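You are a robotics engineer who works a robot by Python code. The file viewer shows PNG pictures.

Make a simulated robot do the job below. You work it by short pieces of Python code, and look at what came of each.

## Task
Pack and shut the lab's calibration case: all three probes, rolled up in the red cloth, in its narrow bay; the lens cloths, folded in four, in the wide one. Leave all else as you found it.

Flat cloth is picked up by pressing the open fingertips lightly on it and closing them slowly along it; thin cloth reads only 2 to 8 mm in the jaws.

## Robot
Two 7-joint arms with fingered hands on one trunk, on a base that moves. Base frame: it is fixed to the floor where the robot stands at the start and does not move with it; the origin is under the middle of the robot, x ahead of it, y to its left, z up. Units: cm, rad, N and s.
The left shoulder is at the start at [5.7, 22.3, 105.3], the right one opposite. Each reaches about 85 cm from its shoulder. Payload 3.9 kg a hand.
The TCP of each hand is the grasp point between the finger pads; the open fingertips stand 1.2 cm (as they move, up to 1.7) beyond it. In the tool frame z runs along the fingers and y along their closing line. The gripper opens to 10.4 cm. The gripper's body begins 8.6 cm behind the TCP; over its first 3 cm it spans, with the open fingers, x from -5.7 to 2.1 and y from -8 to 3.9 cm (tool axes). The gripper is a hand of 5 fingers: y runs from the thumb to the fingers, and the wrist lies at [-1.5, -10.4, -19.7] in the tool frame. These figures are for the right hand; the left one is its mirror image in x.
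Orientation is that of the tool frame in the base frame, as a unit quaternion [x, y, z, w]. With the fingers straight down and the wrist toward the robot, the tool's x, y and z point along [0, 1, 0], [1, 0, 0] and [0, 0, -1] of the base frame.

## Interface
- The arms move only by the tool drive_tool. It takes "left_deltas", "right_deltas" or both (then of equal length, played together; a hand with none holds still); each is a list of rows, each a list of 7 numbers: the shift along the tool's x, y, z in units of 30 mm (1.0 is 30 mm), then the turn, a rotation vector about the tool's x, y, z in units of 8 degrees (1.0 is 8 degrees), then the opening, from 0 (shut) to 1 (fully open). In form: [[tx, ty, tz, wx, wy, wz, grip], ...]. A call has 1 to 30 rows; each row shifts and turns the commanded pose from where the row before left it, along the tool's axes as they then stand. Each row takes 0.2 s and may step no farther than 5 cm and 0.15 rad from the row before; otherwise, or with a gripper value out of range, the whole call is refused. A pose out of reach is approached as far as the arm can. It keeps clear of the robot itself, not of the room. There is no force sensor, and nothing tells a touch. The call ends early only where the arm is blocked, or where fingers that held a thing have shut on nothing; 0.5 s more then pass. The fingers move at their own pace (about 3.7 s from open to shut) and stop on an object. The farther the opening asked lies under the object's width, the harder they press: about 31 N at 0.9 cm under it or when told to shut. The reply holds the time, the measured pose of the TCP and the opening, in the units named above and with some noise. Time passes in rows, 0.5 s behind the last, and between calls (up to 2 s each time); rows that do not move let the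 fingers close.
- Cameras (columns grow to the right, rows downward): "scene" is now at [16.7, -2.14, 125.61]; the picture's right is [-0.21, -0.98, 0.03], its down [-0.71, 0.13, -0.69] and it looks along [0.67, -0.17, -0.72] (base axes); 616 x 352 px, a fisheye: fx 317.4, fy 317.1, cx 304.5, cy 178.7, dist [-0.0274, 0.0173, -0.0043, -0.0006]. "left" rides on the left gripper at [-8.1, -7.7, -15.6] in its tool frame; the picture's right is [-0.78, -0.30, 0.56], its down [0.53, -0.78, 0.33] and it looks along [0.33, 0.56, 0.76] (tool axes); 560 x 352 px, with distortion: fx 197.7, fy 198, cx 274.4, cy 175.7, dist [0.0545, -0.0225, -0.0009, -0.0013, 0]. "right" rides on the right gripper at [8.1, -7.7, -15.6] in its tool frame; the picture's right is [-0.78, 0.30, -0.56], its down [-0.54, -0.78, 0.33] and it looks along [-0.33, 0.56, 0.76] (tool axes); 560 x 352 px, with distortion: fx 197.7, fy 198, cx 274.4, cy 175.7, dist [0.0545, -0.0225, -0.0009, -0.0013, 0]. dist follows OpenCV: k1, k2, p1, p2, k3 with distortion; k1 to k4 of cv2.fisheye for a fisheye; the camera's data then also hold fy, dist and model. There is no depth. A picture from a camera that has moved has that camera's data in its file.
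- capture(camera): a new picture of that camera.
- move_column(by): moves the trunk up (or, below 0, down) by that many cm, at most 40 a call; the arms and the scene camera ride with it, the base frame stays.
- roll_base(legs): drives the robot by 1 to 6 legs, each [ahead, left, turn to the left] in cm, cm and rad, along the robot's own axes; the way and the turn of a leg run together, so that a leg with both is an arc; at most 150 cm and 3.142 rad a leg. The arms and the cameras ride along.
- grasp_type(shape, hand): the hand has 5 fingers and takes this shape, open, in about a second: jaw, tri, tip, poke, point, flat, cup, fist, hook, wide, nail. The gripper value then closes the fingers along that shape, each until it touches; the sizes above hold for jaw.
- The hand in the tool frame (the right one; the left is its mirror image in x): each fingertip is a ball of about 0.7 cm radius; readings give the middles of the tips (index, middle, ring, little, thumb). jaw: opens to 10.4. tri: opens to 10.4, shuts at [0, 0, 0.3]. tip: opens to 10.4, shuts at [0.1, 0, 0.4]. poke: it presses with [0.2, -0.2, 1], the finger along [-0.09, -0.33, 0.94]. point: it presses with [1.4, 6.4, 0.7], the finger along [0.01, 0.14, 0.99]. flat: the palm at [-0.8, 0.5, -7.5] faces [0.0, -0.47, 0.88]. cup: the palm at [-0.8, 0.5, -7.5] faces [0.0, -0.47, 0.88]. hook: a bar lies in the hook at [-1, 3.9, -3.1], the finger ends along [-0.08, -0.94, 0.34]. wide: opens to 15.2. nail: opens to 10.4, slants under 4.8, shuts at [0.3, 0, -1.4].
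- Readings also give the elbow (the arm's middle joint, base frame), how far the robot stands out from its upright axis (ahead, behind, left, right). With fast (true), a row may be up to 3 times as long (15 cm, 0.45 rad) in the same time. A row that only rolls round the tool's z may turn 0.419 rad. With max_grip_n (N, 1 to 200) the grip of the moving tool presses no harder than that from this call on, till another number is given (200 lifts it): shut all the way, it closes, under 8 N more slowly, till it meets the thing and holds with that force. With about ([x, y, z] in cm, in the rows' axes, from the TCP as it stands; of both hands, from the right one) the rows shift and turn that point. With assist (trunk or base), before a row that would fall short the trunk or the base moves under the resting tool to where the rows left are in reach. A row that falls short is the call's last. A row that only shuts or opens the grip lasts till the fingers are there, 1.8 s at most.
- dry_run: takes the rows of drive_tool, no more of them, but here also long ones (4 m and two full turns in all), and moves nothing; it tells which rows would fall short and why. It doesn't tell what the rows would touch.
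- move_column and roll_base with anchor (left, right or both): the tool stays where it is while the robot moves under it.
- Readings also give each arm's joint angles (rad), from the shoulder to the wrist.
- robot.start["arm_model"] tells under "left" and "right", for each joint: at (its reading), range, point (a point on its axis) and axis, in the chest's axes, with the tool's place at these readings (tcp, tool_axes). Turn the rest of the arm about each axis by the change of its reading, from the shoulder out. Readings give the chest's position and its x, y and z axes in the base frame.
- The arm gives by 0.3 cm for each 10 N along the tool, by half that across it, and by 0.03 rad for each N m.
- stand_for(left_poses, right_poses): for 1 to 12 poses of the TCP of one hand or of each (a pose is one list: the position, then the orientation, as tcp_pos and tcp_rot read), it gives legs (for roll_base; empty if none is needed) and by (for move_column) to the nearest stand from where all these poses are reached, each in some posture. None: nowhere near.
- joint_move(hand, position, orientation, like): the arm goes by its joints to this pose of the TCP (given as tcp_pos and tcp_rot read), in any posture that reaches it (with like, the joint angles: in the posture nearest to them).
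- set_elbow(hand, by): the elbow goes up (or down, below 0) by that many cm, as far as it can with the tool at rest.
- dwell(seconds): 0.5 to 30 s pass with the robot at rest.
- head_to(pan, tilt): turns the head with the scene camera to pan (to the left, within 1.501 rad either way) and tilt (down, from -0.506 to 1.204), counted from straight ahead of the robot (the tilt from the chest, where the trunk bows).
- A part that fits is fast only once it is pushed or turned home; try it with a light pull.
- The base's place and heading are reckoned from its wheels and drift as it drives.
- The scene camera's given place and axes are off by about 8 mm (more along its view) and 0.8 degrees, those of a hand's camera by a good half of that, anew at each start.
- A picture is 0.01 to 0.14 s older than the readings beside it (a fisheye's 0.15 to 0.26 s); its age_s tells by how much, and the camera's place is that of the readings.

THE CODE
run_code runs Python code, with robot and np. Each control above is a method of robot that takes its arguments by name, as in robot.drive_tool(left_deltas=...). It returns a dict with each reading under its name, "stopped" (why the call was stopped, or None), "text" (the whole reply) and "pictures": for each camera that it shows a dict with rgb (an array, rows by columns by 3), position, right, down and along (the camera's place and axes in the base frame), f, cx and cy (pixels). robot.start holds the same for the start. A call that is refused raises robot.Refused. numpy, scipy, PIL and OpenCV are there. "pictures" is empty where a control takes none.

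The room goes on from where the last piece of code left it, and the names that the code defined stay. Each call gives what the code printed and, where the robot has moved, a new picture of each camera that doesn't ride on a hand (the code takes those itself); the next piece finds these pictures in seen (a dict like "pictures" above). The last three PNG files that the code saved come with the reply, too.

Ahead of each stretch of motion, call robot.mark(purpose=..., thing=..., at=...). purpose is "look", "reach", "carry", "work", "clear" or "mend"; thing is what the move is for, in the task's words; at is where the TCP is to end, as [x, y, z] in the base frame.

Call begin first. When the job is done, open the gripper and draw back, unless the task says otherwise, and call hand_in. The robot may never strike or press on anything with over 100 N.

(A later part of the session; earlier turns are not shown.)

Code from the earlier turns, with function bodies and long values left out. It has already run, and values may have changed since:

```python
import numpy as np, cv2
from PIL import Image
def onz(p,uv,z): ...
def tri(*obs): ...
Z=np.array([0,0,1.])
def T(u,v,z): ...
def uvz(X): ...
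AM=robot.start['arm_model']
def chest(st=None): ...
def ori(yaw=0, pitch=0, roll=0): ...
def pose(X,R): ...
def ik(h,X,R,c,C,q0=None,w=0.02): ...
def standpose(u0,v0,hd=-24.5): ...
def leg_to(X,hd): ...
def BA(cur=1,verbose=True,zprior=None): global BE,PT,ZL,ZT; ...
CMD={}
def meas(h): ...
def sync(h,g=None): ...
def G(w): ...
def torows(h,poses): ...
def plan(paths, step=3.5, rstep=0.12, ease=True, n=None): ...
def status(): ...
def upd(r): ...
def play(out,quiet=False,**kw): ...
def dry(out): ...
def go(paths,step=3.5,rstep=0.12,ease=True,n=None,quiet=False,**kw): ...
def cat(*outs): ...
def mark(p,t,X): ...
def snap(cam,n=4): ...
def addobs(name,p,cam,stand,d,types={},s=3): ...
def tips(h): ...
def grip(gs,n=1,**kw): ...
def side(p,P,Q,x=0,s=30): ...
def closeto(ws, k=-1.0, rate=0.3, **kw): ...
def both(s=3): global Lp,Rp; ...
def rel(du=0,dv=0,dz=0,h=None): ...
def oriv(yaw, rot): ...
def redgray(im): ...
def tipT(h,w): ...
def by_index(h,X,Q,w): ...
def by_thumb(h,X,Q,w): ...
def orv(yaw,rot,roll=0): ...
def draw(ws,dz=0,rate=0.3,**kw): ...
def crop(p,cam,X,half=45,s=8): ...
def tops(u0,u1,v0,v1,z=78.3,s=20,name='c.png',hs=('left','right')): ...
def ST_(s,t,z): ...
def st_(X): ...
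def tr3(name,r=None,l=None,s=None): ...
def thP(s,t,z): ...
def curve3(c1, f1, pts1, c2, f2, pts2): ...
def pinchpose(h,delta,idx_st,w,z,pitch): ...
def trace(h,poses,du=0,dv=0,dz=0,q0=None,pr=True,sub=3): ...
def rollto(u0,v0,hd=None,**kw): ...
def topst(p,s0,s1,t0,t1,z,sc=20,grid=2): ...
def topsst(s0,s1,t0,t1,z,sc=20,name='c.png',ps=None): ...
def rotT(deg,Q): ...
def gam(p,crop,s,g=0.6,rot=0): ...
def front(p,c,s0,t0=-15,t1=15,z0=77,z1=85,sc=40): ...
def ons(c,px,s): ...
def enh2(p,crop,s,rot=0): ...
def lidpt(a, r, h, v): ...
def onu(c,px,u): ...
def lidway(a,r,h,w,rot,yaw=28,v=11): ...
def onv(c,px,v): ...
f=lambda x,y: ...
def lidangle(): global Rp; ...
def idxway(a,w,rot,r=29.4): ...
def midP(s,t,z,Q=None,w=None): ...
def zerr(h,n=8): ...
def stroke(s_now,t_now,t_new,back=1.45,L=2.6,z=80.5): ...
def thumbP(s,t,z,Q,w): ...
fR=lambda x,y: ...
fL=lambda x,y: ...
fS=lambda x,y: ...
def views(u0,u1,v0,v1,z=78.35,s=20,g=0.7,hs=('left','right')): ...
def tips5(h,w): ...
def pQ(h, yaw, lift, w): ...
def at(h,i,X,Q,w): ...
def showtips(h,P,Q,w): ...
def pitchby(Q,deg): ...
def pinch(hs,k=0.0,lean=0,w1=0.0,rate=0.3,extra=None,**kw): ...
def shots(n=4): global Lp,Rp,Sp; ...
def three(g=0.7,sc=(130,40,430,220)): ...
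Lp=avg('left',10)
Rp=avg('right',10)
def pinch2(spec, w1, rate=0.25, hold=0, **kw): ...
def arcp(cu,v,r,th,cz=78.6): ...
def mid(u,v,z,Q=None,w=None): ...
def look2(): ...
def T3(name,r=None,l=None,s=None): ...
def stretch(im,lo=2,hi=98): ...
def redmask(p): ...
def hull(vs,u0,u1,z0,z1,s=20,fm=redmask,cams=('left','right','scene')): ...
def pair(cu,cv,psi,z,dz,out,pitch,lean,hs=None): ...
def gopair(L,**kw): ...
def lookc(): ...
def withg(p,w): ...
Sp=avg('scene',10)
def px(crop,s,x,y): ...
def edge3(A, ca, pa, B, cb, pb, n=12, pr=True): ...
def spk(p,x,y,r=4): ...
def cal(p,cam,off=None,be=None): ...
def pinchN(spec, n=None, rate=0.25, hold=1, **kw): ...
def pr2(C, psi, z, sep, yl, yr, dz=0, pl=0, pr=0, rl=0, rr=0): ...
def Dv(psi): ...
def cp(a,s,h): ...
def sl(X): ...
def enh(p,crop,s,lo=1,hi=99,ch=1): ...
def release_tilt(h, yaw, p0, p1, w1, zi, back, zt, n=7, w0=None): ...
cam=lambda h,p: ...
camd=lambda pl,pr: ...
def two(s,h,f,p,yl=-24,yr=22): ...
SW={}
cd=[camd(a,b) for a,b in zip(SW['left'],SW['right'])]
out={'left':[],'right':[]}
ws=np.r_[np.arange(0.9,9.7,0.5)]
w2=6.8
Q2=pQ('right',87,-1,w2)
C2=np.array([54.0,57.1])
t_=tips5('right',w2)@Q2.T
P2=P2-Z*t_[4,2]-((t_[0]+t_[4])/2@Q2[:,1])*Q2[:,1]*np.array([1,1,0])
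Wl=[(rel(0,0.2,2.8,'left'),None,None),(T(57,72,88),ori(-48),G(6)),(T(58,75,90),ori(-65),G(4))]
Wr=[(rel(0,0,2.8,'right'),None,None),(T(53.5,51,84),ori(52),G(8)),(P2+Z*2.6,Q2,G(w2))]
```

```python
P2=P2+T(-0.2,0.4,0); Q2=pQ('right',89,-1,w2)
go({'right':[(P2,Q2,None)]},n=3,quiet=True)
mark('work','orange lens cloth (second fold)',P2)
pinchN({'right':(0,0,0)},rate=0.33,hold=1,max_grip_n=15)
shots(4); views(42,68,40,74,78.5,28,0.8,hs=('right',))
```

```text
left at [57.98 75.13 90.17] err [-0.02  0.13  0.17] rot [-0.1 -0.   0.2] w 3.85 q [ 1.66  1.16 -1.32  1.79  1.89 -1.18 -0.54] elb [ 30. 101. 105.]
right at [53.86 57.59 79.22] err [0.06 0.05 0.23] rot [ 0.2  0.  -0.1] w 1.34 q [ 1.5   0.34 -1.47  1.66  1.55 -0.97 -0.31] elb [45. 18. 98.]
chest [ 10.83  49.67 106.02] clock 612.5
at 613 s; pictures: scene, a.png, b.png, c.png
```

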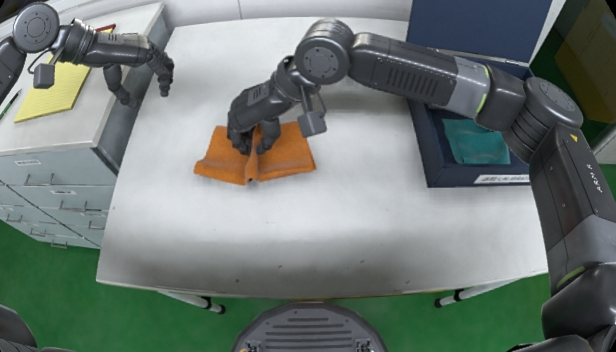

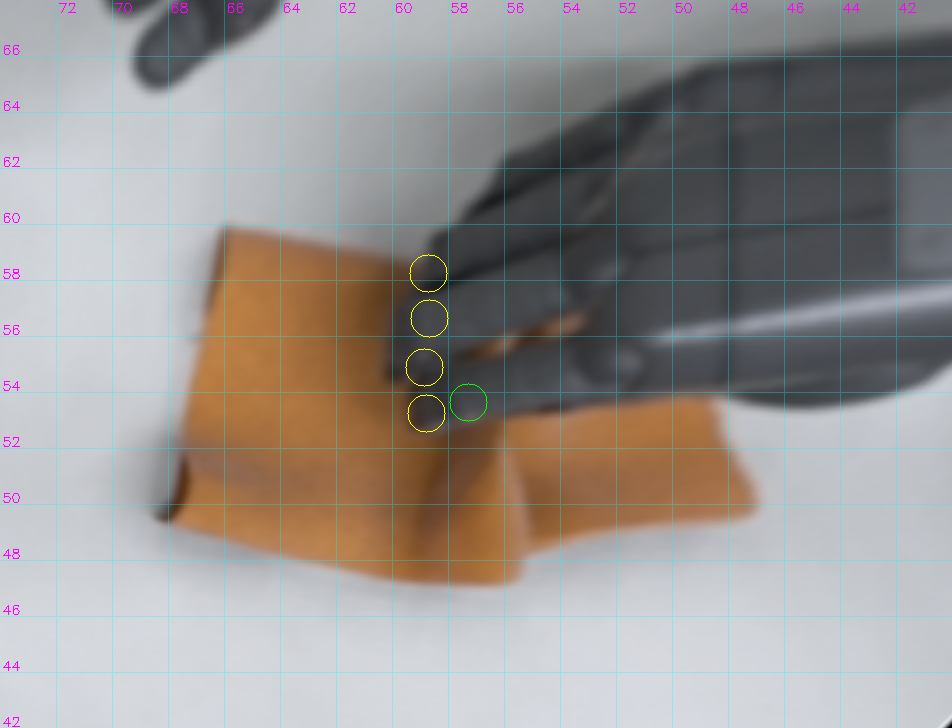

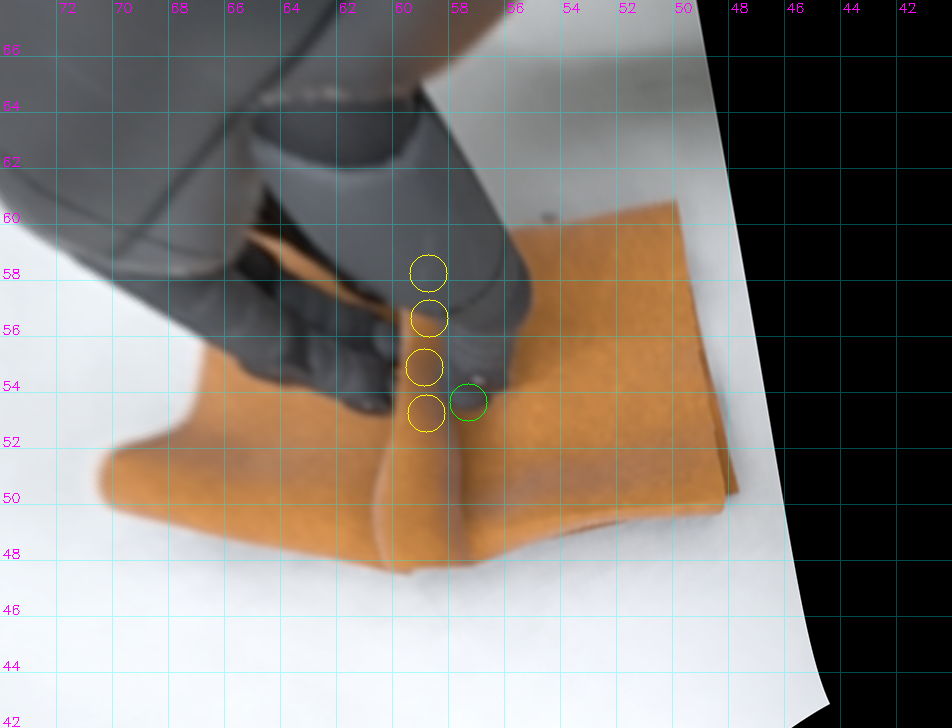

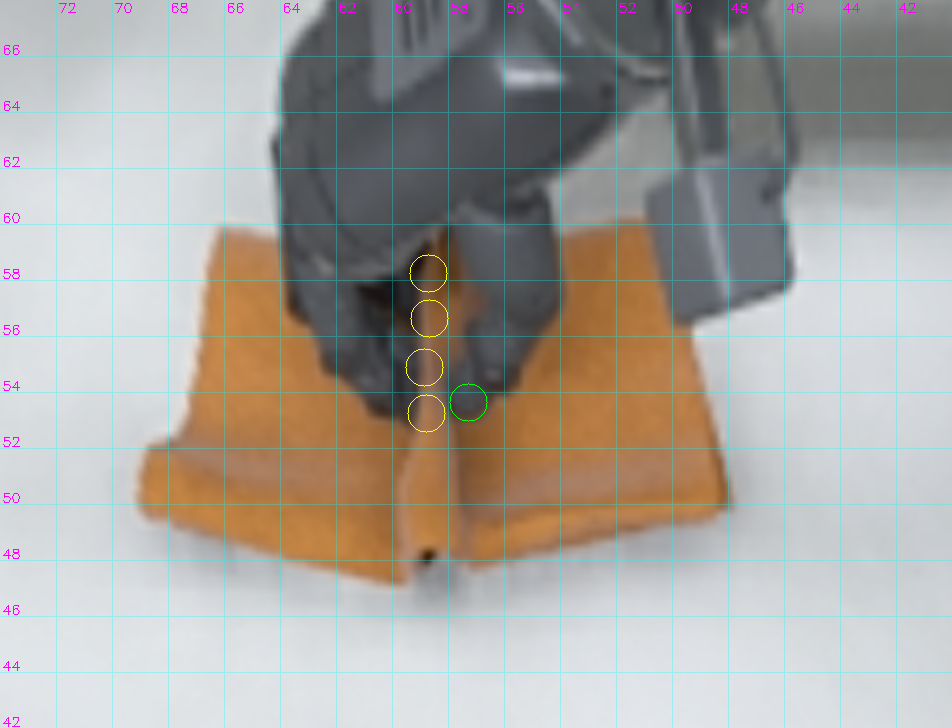

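```python
mark('carry','orange lens cloth',T(55,7.8,81.7))
go({'right':[(T(53.9,57.4,85),None,None),(T(54.2,55.5,92),None,None),(T(54.5,47,97.5),ori(90),None)]},step=2.2,rstep=0.12)
shots(3)
Image.fromarray(gam(Lp,(300,0,500,160),5,0.7)).save('a.png')
Image.fromarray(gam(Rp,(160,130,380,350),5,0.7)).save('b.png')
Image.fromarray(gam(Sp,(255,20,385,160),7,0.8)).save('c.png')
```

```text
left at [57.99 75.12 90.17] err [-0.01  0.12  0.17] rot [-0.1 -0.   0.2] w 3.85 q [ 1.66  1.16 -1.32  1.79  1.9  -1.18 -0.54] elb [ 29. 101. 105.]
right at [54.53 46.94 97.61] err [ 0.03 -0.06  0.11] rot [-0.1 -0.1 -0.1] w 0.82 q [ 1.76  0.57 -1.23  1.73  1.89 -1.32 -0.38] elb [ 43.  11. 107.]
chest [ 10.88  49.61 105.97] clock 615.6
at 616 s; pictures: scene, a.png, b.png, c.png
```

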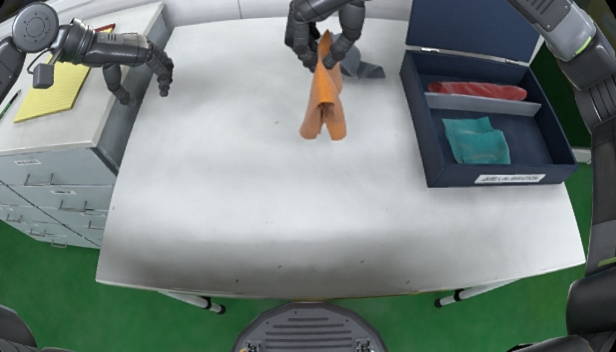

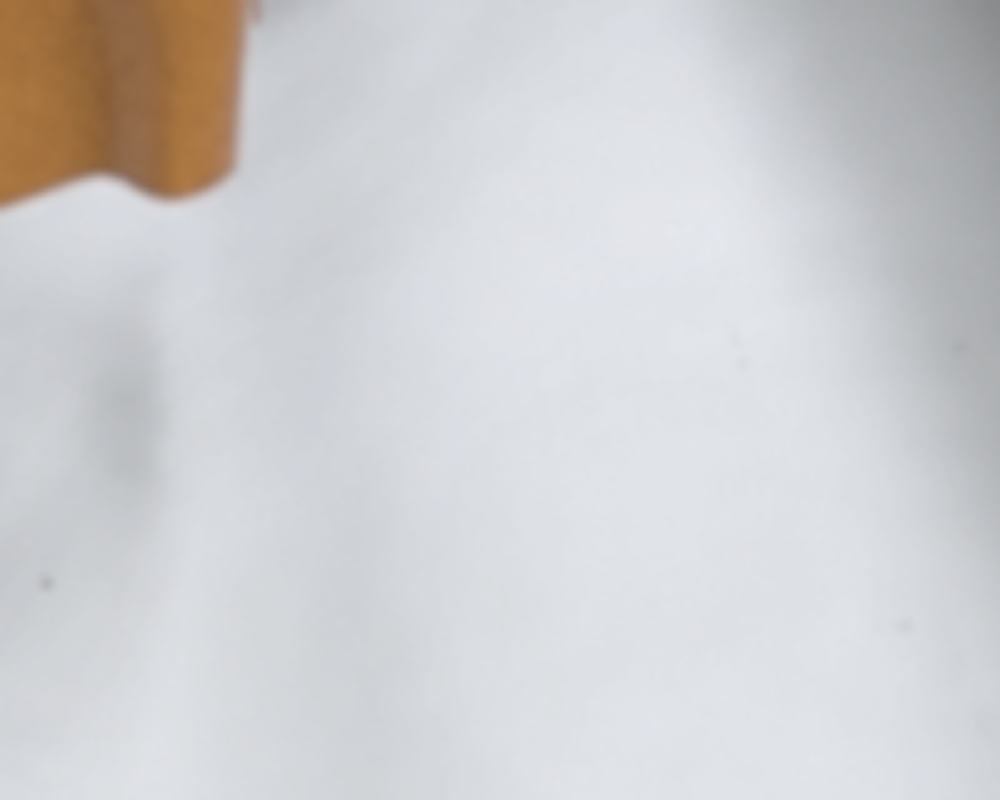

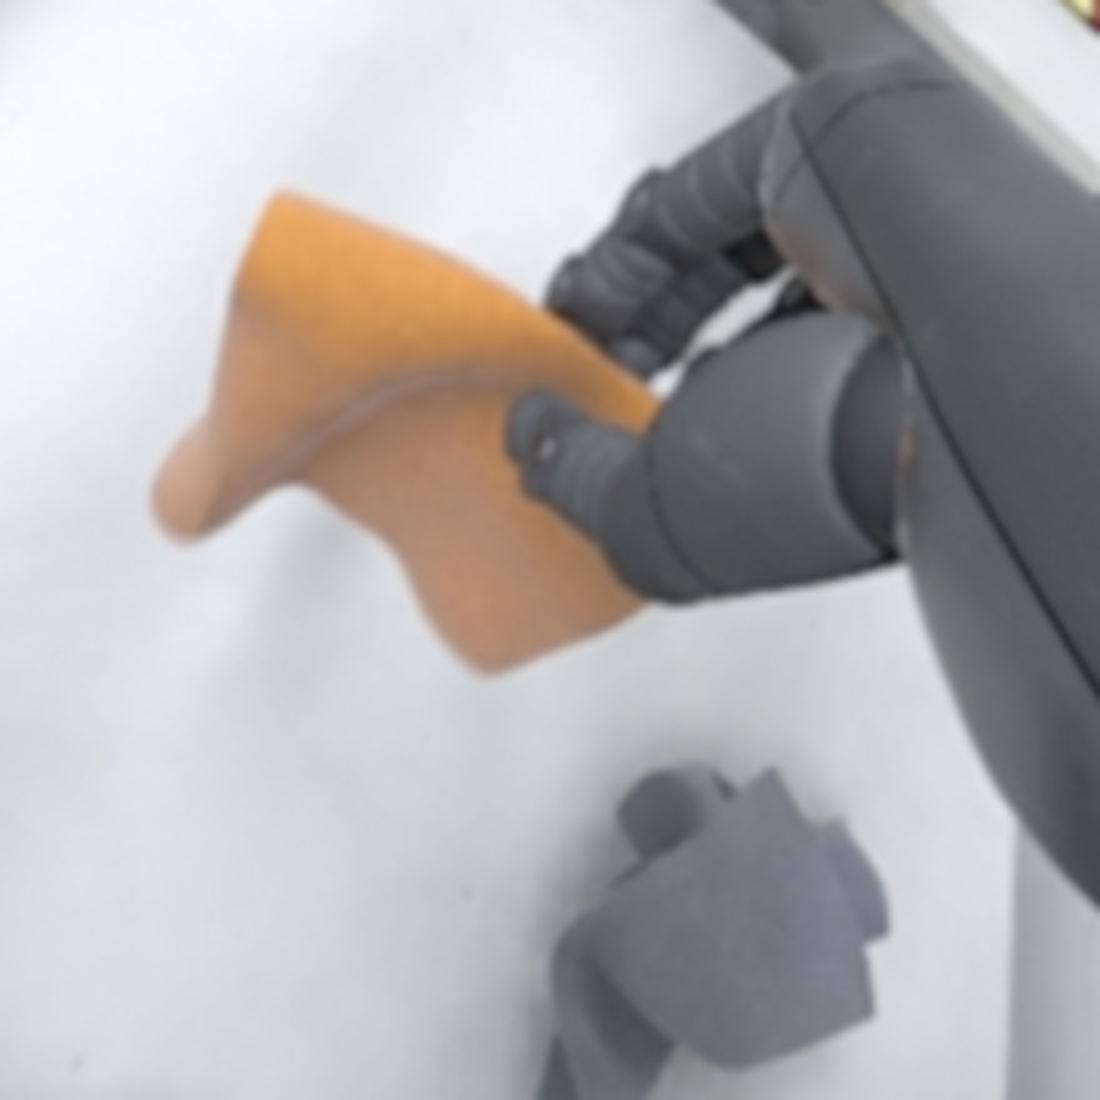

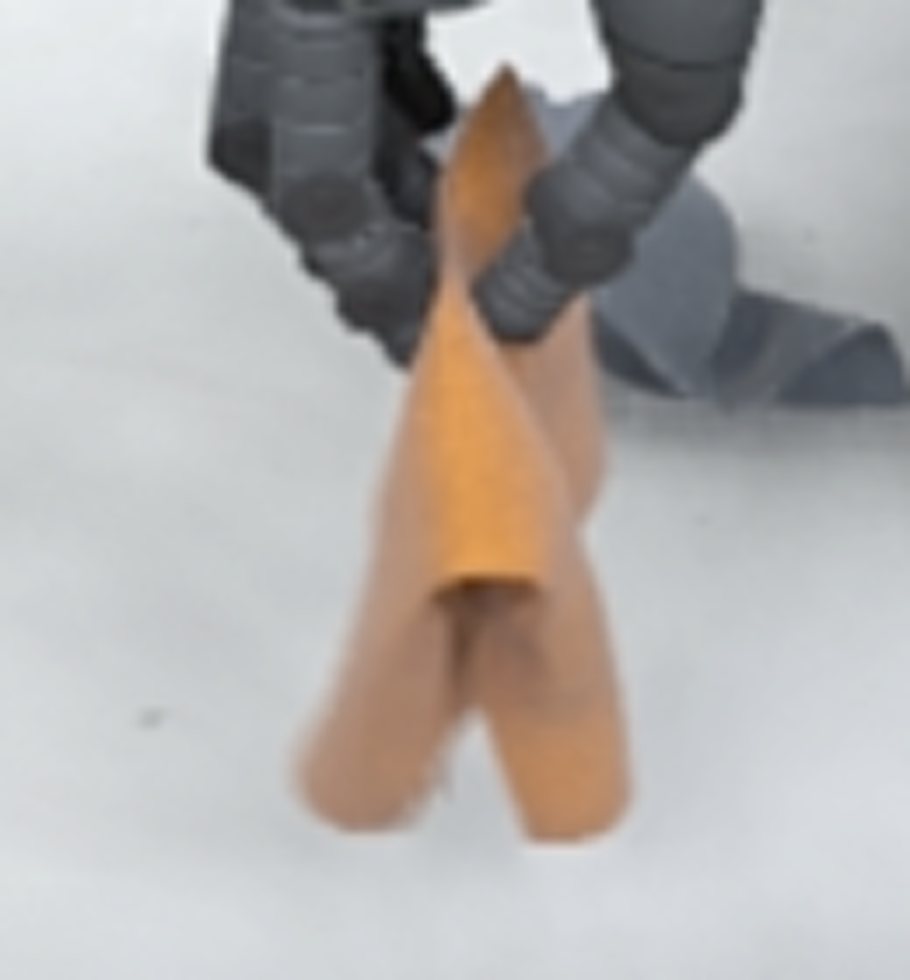

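```python
status()
```

```text
left at [57.99 75.12 90.17] err [-0.01  0.12  0.17] rot [-0.1 -0.   0.2] w 3.85 q [ 1.66  1.16 -1.32  1.79  1.9  -1.18 -0.54] elb [ 29. 101. 105.]
right at [54.53 46.94 97.61] err [ 0.03 -0.06  0.11] rot [-0.1 -0.1 -0.1] w 0.82 q [ 1.76  0.57 -1.23  1.73  1.89 -1.32 -0.38] elb [ 43.  11. 107.]
chest [ 10.88  49.61 105.97] clock 615.6
at 616 s; pictures: none, as the robot has not moved
```

```python
shots(4)
Image.fromarray(gam(Sp,(0,0,616,352),2,0.7)).save('c.png')
Image.fromarray(gam(Lp,(0,0,560,352),2,0.7)).save('a.png')
Image.fromarray(gam(Rp,(0,0,560,352),2,0.7)).save('b.png')
```

```text
at 618 s; pictures: c.png, a.png, b.png
```

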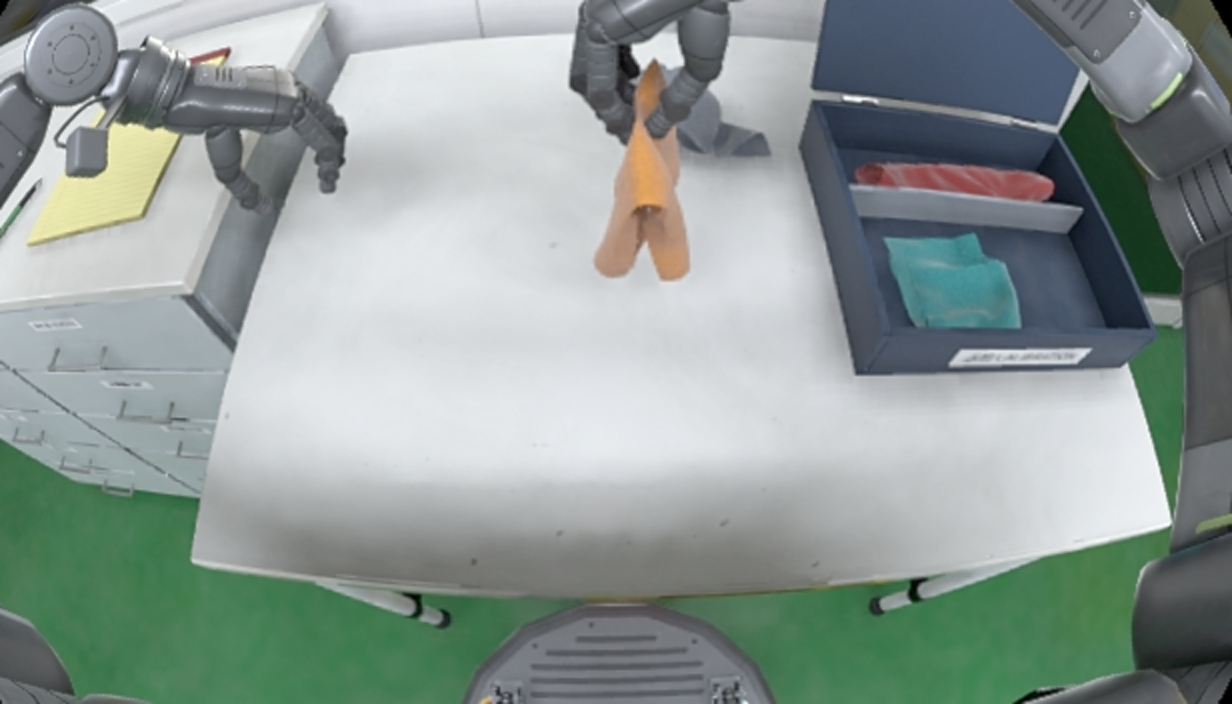

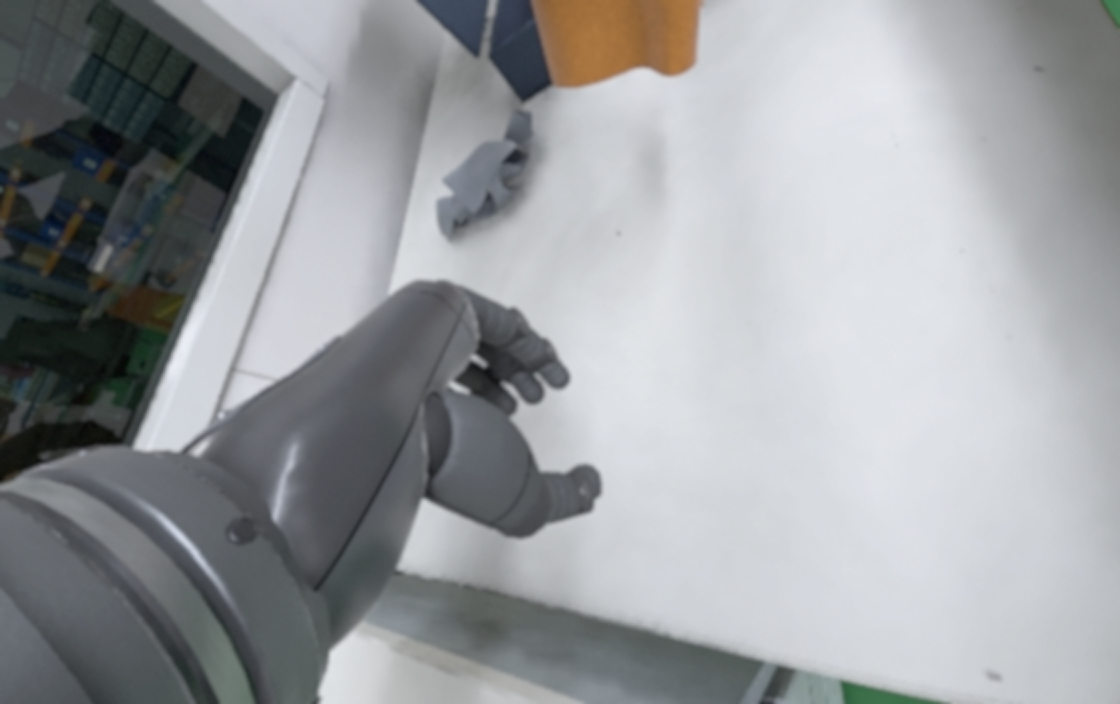

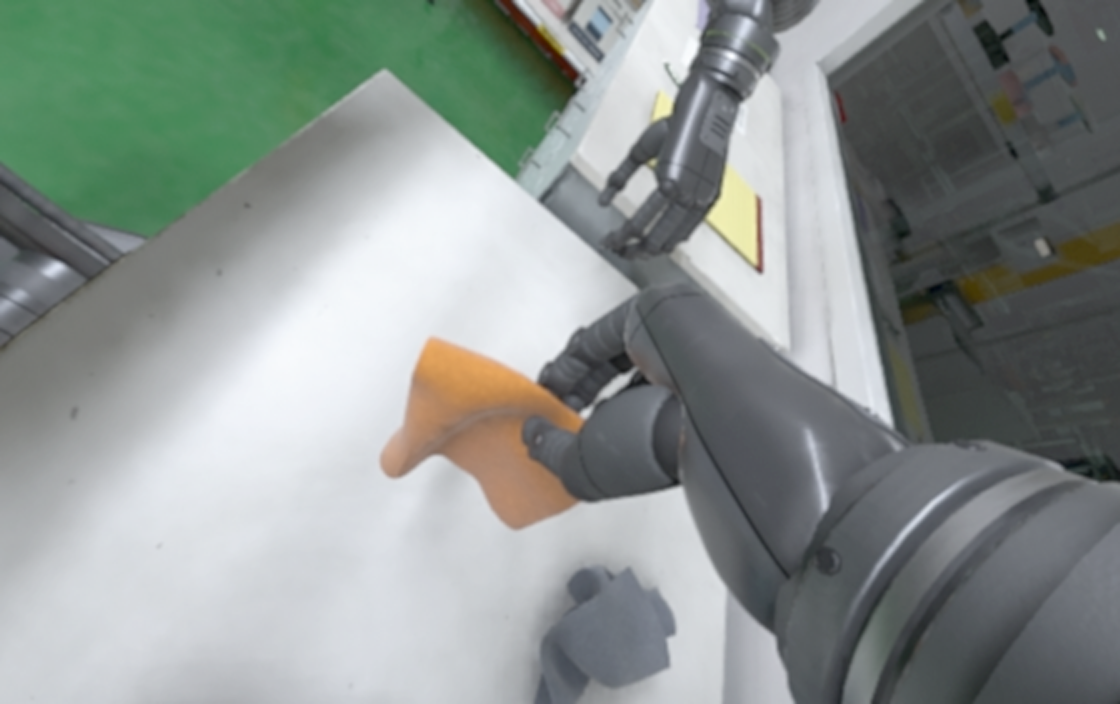

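```python
c_now,C_now=chest()
poses=[(T(54.5,38.4,97.5),ori(90)),(T(55.5,15,98),ori(90)),(T(55.5,-8,97),ori(90,-4)),(T(55.5,-7.5,92),ori(90,-12)),(T(55.5,-1,89.5),ori(90,-22)),(T(55.5,4,85),ori(90,-26)),(T(55.5,8,81.7),ori(90,-26))]
print(trace('right',poses,0,-8.6))
for P,Q in poses[3:]: showtips('right',P,Q,0.5)
views(40,90,-10,55,z=79,s=16)
```

```text
right [54. 38. 98.] [ 1.76  0.57 -1.23  1.73  1.89 -1.32 -0.39] err 0.00
   right [56. 15. 98.] [ 1.68  1.04 -1.11  1.62  2.1  -1.6  -0.88] err 0.00
   right [56. -8. 97.] [ 1.74  1.15 -1.13  1.03  1.96 -1.98 -1.49] err 0.00
   right [56. -7. 92.] [ 1.65  1.21 -1.17  1.22  1.88 -1.84 -1.46] err 0.00
   right [56. -1. 90.] [ 1.62  1.19 -1.22  1.53  1.77 -1.72 -1.19] err 0.00
   right [56.  4. 85.] [ 1.55  1.13 -1.27  1.68  1.68 -1.61 -1.03] err 0.00
   right [56.  8. 82.] [ 1.5   1.07 -1.3   1.73  1.63 -1.53 -0.93] err 0.00
(np.float64(0.0), np.float64(0.03))
right [55.5 -7.5 92. ] [[54.9, -6.7, 91.4], [56.6, -6.6, 91.4], [58.3, -6.5, 91.7], [59.7, -6.0, 92.9], [55.5, -8.6, 91.9]]
right [55.5 -1.  89.5] [[54.9, -0.3, 88.8], [56.6, -0.3, 88.8], [58.2, -0.1, 89.1], [59.7, 0.6, 90.1], [55.5, -2.1, 89.6]]
right [55.5  4.  85. ] [[54.9, 4.7, 84.2], [56.6, 4.7, 84.2], [58.2, 4.9, 84.5], [59.7, 5.6, 85.5], [55.5, 3.0, 85.2]]
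right [55.5  8.  81.7] [[54.9, 8.7, 80.9], [56.6, 8.7, 80.9], [58.2, 8.9, 81.2], [59.7, 9.6, 82.2], [55.5, 7.0, 81.9]]
at 618 s; pictures: a.png, b.png, c.png
```

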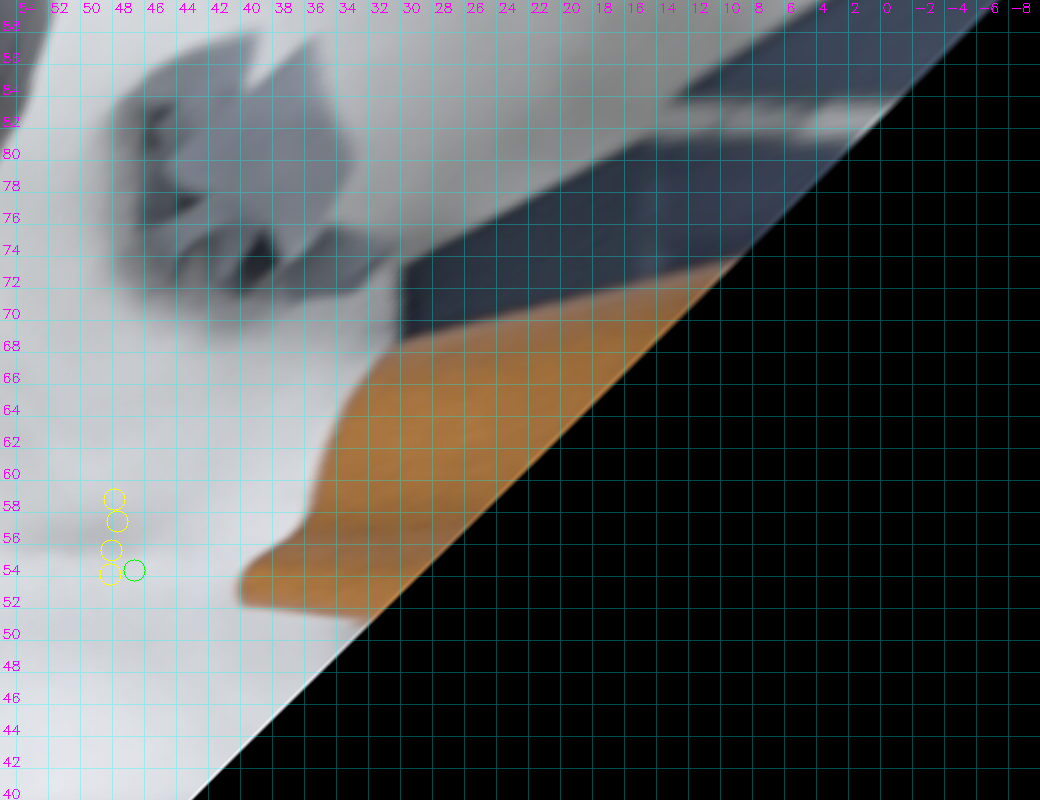

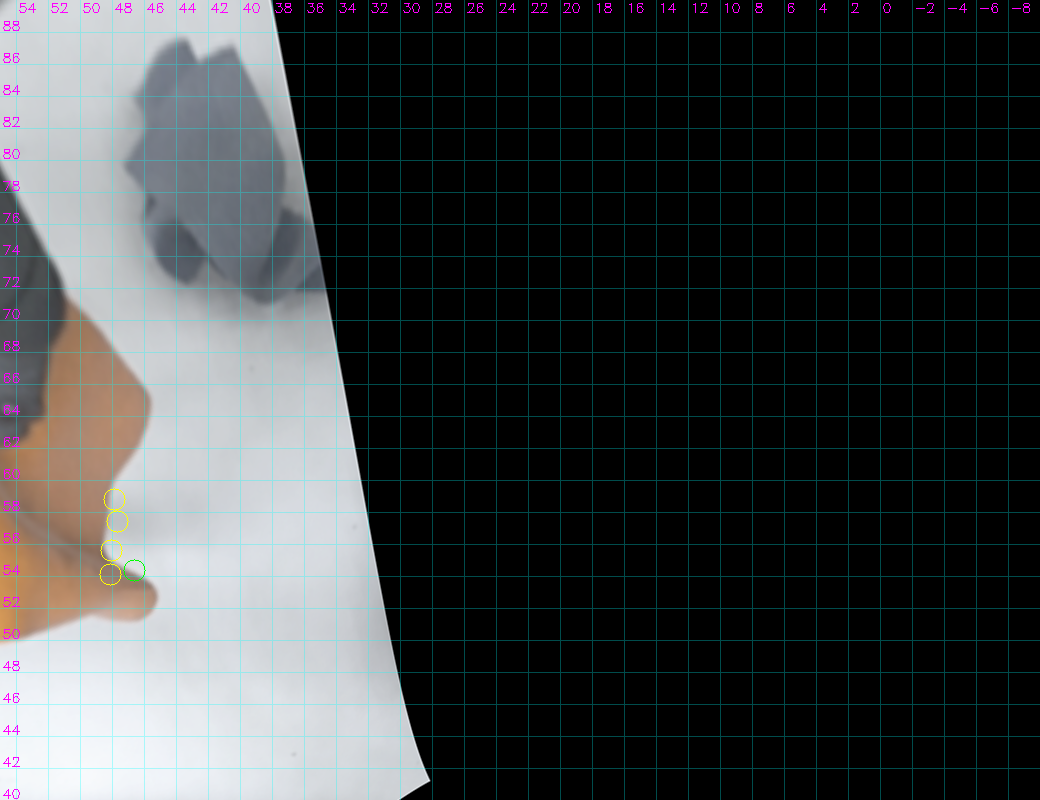

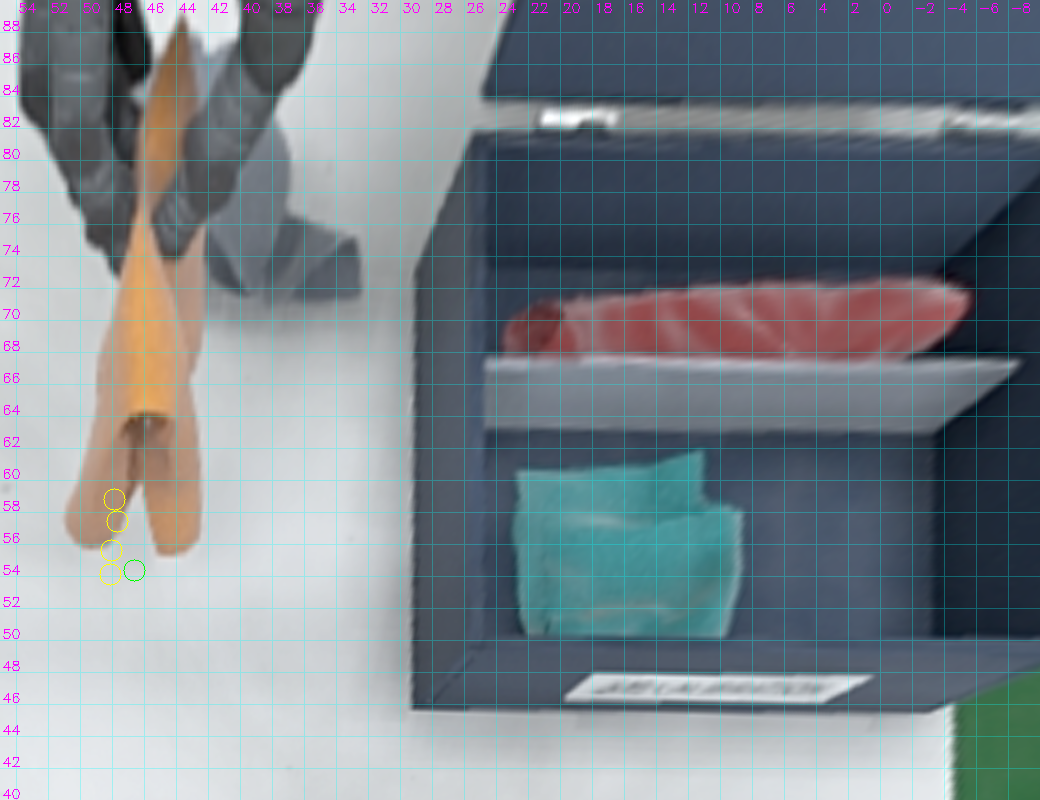

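```python
print(np.array(AM['right']['range']).round(2).tolist())
for dv in(-6,-8.6,-11):
  for yw,p0 in((90,-12),(84,-12),(84,-18)):
    poses=[(T(54.5,47+dv,97.5),ori(90)),(T(55.5,15,98),ori(yw,p0/2)),(T(55.5,-6,97),ori(yw,p0)),(T(55.5,-6.5,92.5),ori(yw,p0-4)),(T(55.5,-1,89.5),ori(88,-22)),(T(55.5,4,85),ori(90,-26)),(T(55.5,8,81.7),ori(90,-26))]
    print(dv,yw,p0,trace('right',poses,0,dv,pr=False))
```

```text
[[-1.15, 2.97], [-0.4, 2.57], [-2.57, 2.57], [0.03, 2.51], [-2.86, 2.86], [-2.01, 2.01], [-3.0, 3.0]]
-6 90 -12 (np.float64(0.0), np.float64(0.04))
-6 84 -12 (np.float64(0.0), np.float64(0.09))
-6 84 -18 (np.float64(0.0), np.float64(0.09))
-8.6 90 -12 (np.float64(0.0), np.float64(0.08))
-8.6 84 -12 (np.float64(0.0), np.float64(0.12))
-8.6 84 -18 (np.float64(0.0), np.float64(0.12))
-11 90 -12 (np.float64(0.0), np.float64(0.11))
-11 84 -12 (np.float64(0.0), np.float64(0.16))
-11 84 -18 (np.float64(0.0), np.float64(0.14))
at 618 s; pictures: none, as the robot has not moved
```

```python
mark('carry','orange lens cloth',T(55.5,8,81.7))
rollto(9,41)
ok=go({'right':[(T(55.3,18,98),ori(88,-5),None),(T(55.5,-3,97.8),ori(85,-11),None),(T(55.5,-7.6,96.8),ori(84,-14),None)]},step=3.2)
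shots(3)
Image.fromarray(gam(Sp,(330,0,616,260),4,0.7)).save('c.png')
Image.fromarray(gam(Rp,(0,0,560,352),2,0.7)).save('b.png')
```

```text
roll None [ 8.65 40.69  0.  ] -0.418
left at [57.57 66.78 90.2 ] err [-0.01 -0.15  0.04] rot [0.1 0.  0.1] w 3.83 q [ 1.66  1.16 -1.32  1.79  1.9  -1.18 -0.54] elb [ 29.  93. 105.]
right at [55.54 -7.65 96.8 ] err [ 0.04 -0.05  0.  ] rot [0.2 0.2 0.1] w 0.81 q [ 1.76  1.19 -1.15  1.2   1.84 -1.92 -1.31] elb [ 29. -11. 106.]
chest [ 10.62  40.94 105.87] clock 624.2
at 625 s; pictures: scene, c.png, b.png
```

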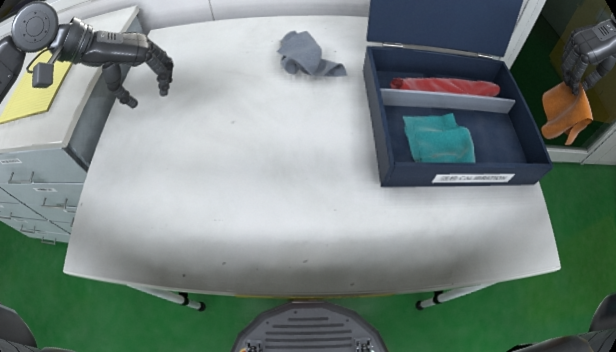

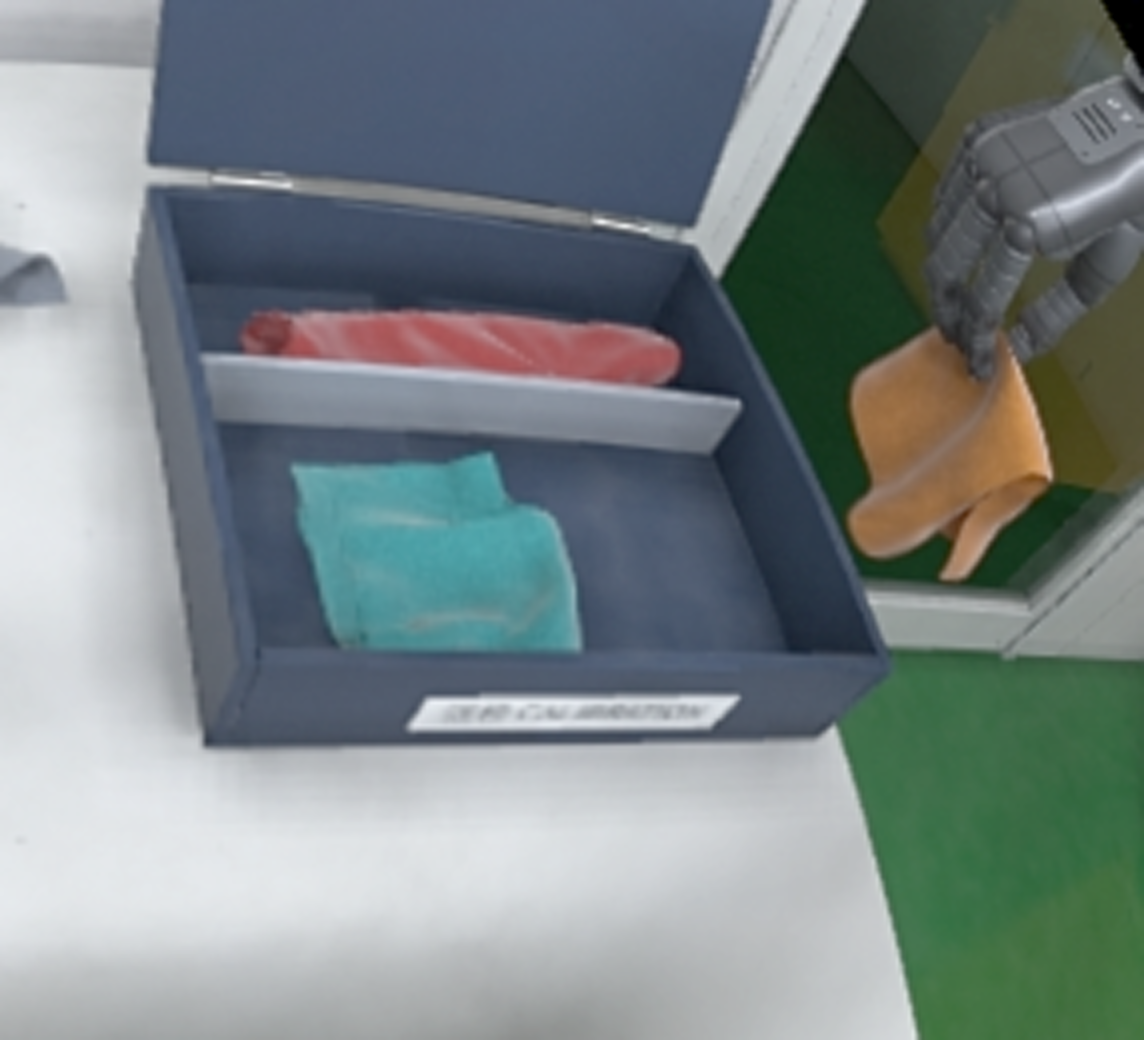

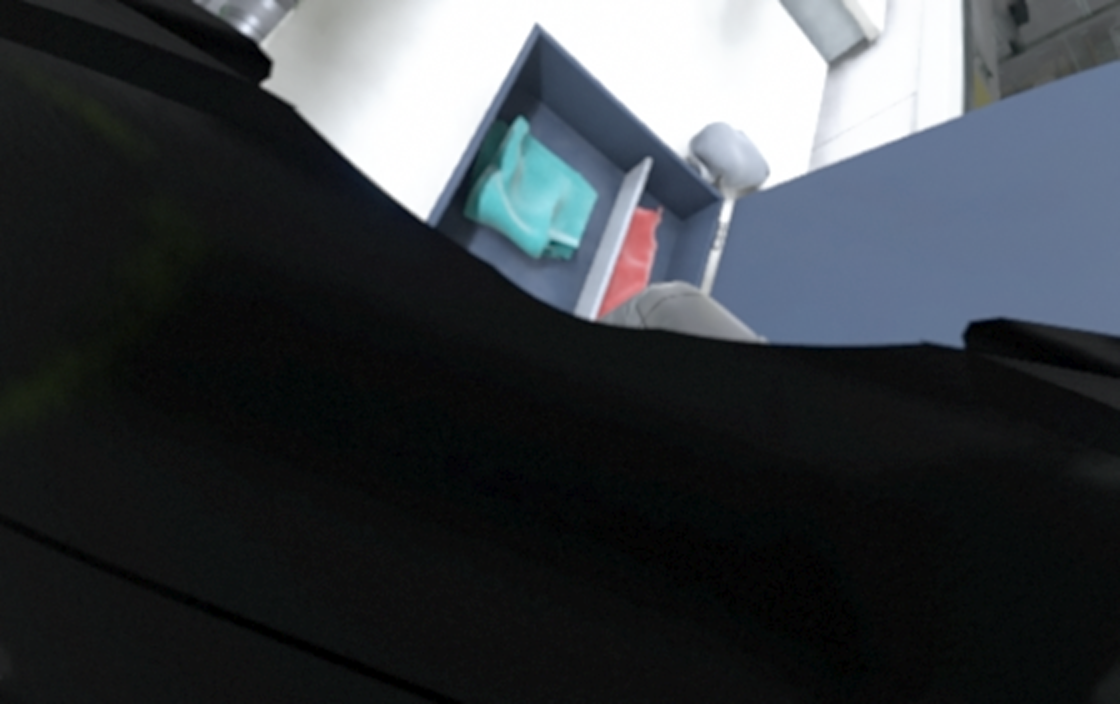

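```python
cs=(330,0)
S_=cal(Sp,'scene')
for n,q in(('near L',(875,555)),('near L2',(850,520)),('far L',(852,392)),('near R',(955,578)),('ridge end',(1048,478)),('wall front top',(888,657)),('wall back top',(700,252))):
    p=px(cs,4,*q)
    print(n,[uvz(onz(S_,p,z)).round(1).tolist() for z in(84.9,86,87,88,94,96)])
```

```text
near L [[52.3, -6.1, 84.9], [51.5, -4.8, 86.0], [50.7, -3.6, 87.0], [50.0, -2.4, 88.0], [45.5, 4.9, 94.0], [44.0, 7.3, 96.0]]
near L2 [[54.4, -5.4, 84.9], [53.5, -4.1, 86.0], [52.7, -2.9, 87.0], [51.9, -1.7, 88.0], [47.1, 5.5, 94.0], [45.5, 7.9, 96.0]]
far L [[63.4, -10.8, 84.9], [62.3, -9.3, 86.0], [61.2, -8.0, 87.0], [60.2, -6.7, 88.0], [54.0, 1.3, 94.0], [51.9, 4.0, 96.0]]
near R [[51.2, -12.0, 84.9], [50.4, -10.5, 86.0], [49.7, -9.1, 87.0], [49.0, -7.8, 88.0], [44.7, 0.4, 94.0], [43.2, 3.2, 96.0]]
ridge end [[59.0, -26.6, 84.9], [58.0, -24.7, 86.0], [57.1, -22.9, 87.0], [56.2, -21.2, 88.0], [50.6, -10.8, 94.0], [48.8, -7.3, 96.0]]
wall front top [[46.5, -4.0, 84.9], [45.9, -2.7, 86.0], [45.3, -1.6, 87.0], [44.7, -0.4, 88.0], [41.1, 6.5, 94.0], [39.9, 8.8, 96.0]]
wall back top [[73.3, -4.3, 84.9], [71.9, -3.1, 86.0], [70.6, -1.9, 87.0], [69.3, -0.7, 88.0], [61.6, 6.3, 94.0], [59.0, 8.6, 96.0]]
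at 625 s; pictures: none, as the robot has not moved
```

```python
c_now,C_now=chest()
way=[(T(55.6,-9.3,95.2),ori(83,-17),None),(T(55.7,-8.9,92.6),ori(83,-20),None),(T(55.8,-4,91.2),ori(86,-23),None),(T(55.9,0.7,88.8),ori(89,-26),None),(T(55.9,4.6,85.6),ori(90,-26),None)]
print(trace('right',[(CMD['right'][0],CMD['right'][1])]+[w[:2] for w in way],pr=False))
ok=go({'right':way},step=1.7)
shots(3)
Image.fromarray(gam(Sp,(380,20,616,220),5,0.7)).save('c.png')
Image.fromarray(gam(Rp,(100,60,420,352),3,0.7)).save('b.png')
```

```text
(np.float64(0.0), np.float64(0.09))
left at [57.56 66.82 90.21] err [-0.02 -0.11  0.05] rot [0.1 0.  0.1] w 3.83 q [ 1.66  1.16 -1.32  1.79  1.9  -1.18 -0.54] elb [ 29.  93. 105.]
right at [55.89  4.6  85.56] err [-0.01  0.   -0.04] rot [ 0.1  0.  -0. ] w 0.81 q [ 1.59  1.12 -1.3   1.67  1.69 -1.62 -1.01] elb [ 31. -10. 104.]
chest [ 10.58  40.99 105.97] clock 629.4
at 629 s; pictures: scene, c.png, b.png
```

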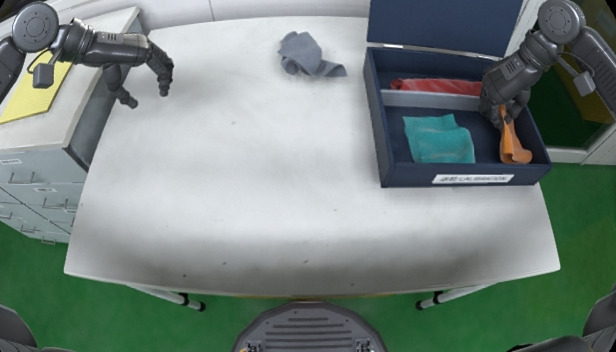

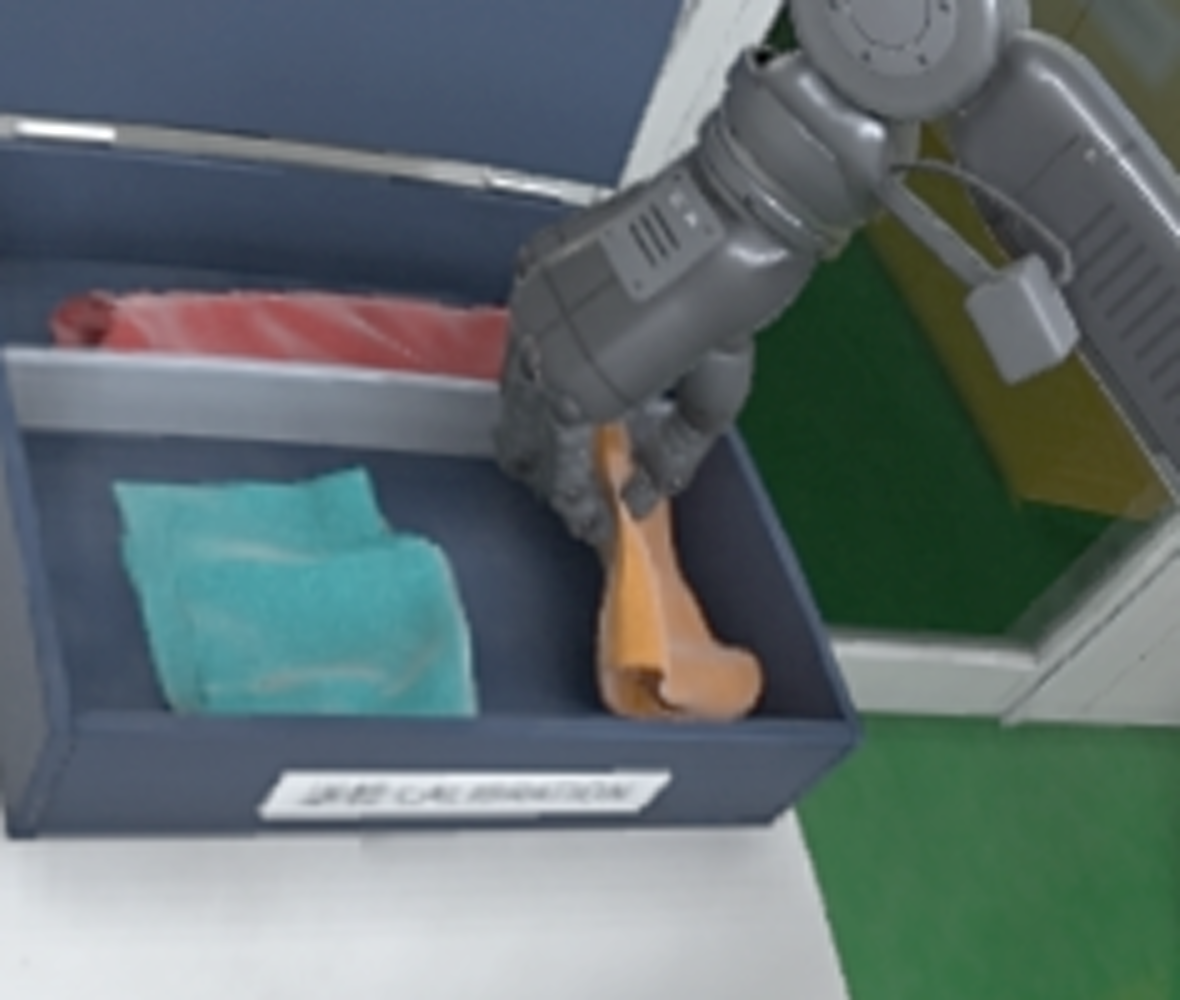

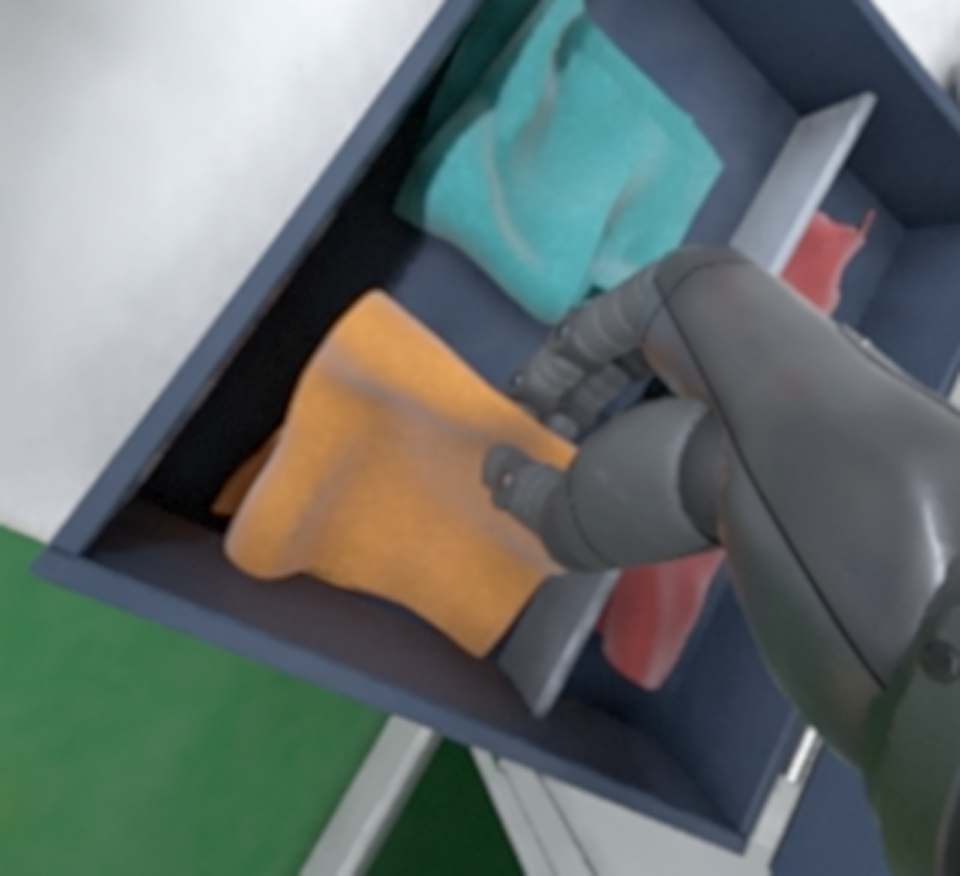

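```python
ok=go({'right':[(T(56,6.8,83.7),ori(90,-28),None),(T(56.1,8.2,81.7),ori(90,-30),None)]},step=1.2)
shots(3)
Image.fromarray(gam(Sp,(380,20,616,220),5,0.7)).save('c.png')
Image.fromarray(gam(Rp,(100,60,420,352),3,0.7)).save('b.png')
print(uvz(tips('right')).round(1))
```

```text
left at [57.57 66.82 90.19] err [-0.01 -0.1   0.03] rot [0.1 0.  0.1] w 3.83 q [ 1.66  1.16 -1.32  1.79  1.9  -1.18 -0.54] elb [ 29.  93. 105.]
right at [56.07  8.23 81.67] err [-0.03  0.03 -0.03] rot [ 0.2  0.1 -0.2] w 0.81 q [ 1.53  1.04 -1.34  1.72  1.58 -1.56 -0.89] elb [ 33.  -8. 102.]
chest [ 10.6   41.   105.96] clock 631.0
[[55.6  9.  80.7]
 [57.1  9.  80.8]
 [58.9  8.8 81.2]
 [60.3  9.6 82.2]
 [55.9  7.9 81.7]]
at 631 s; pictures: scene, c.png, b.png
```

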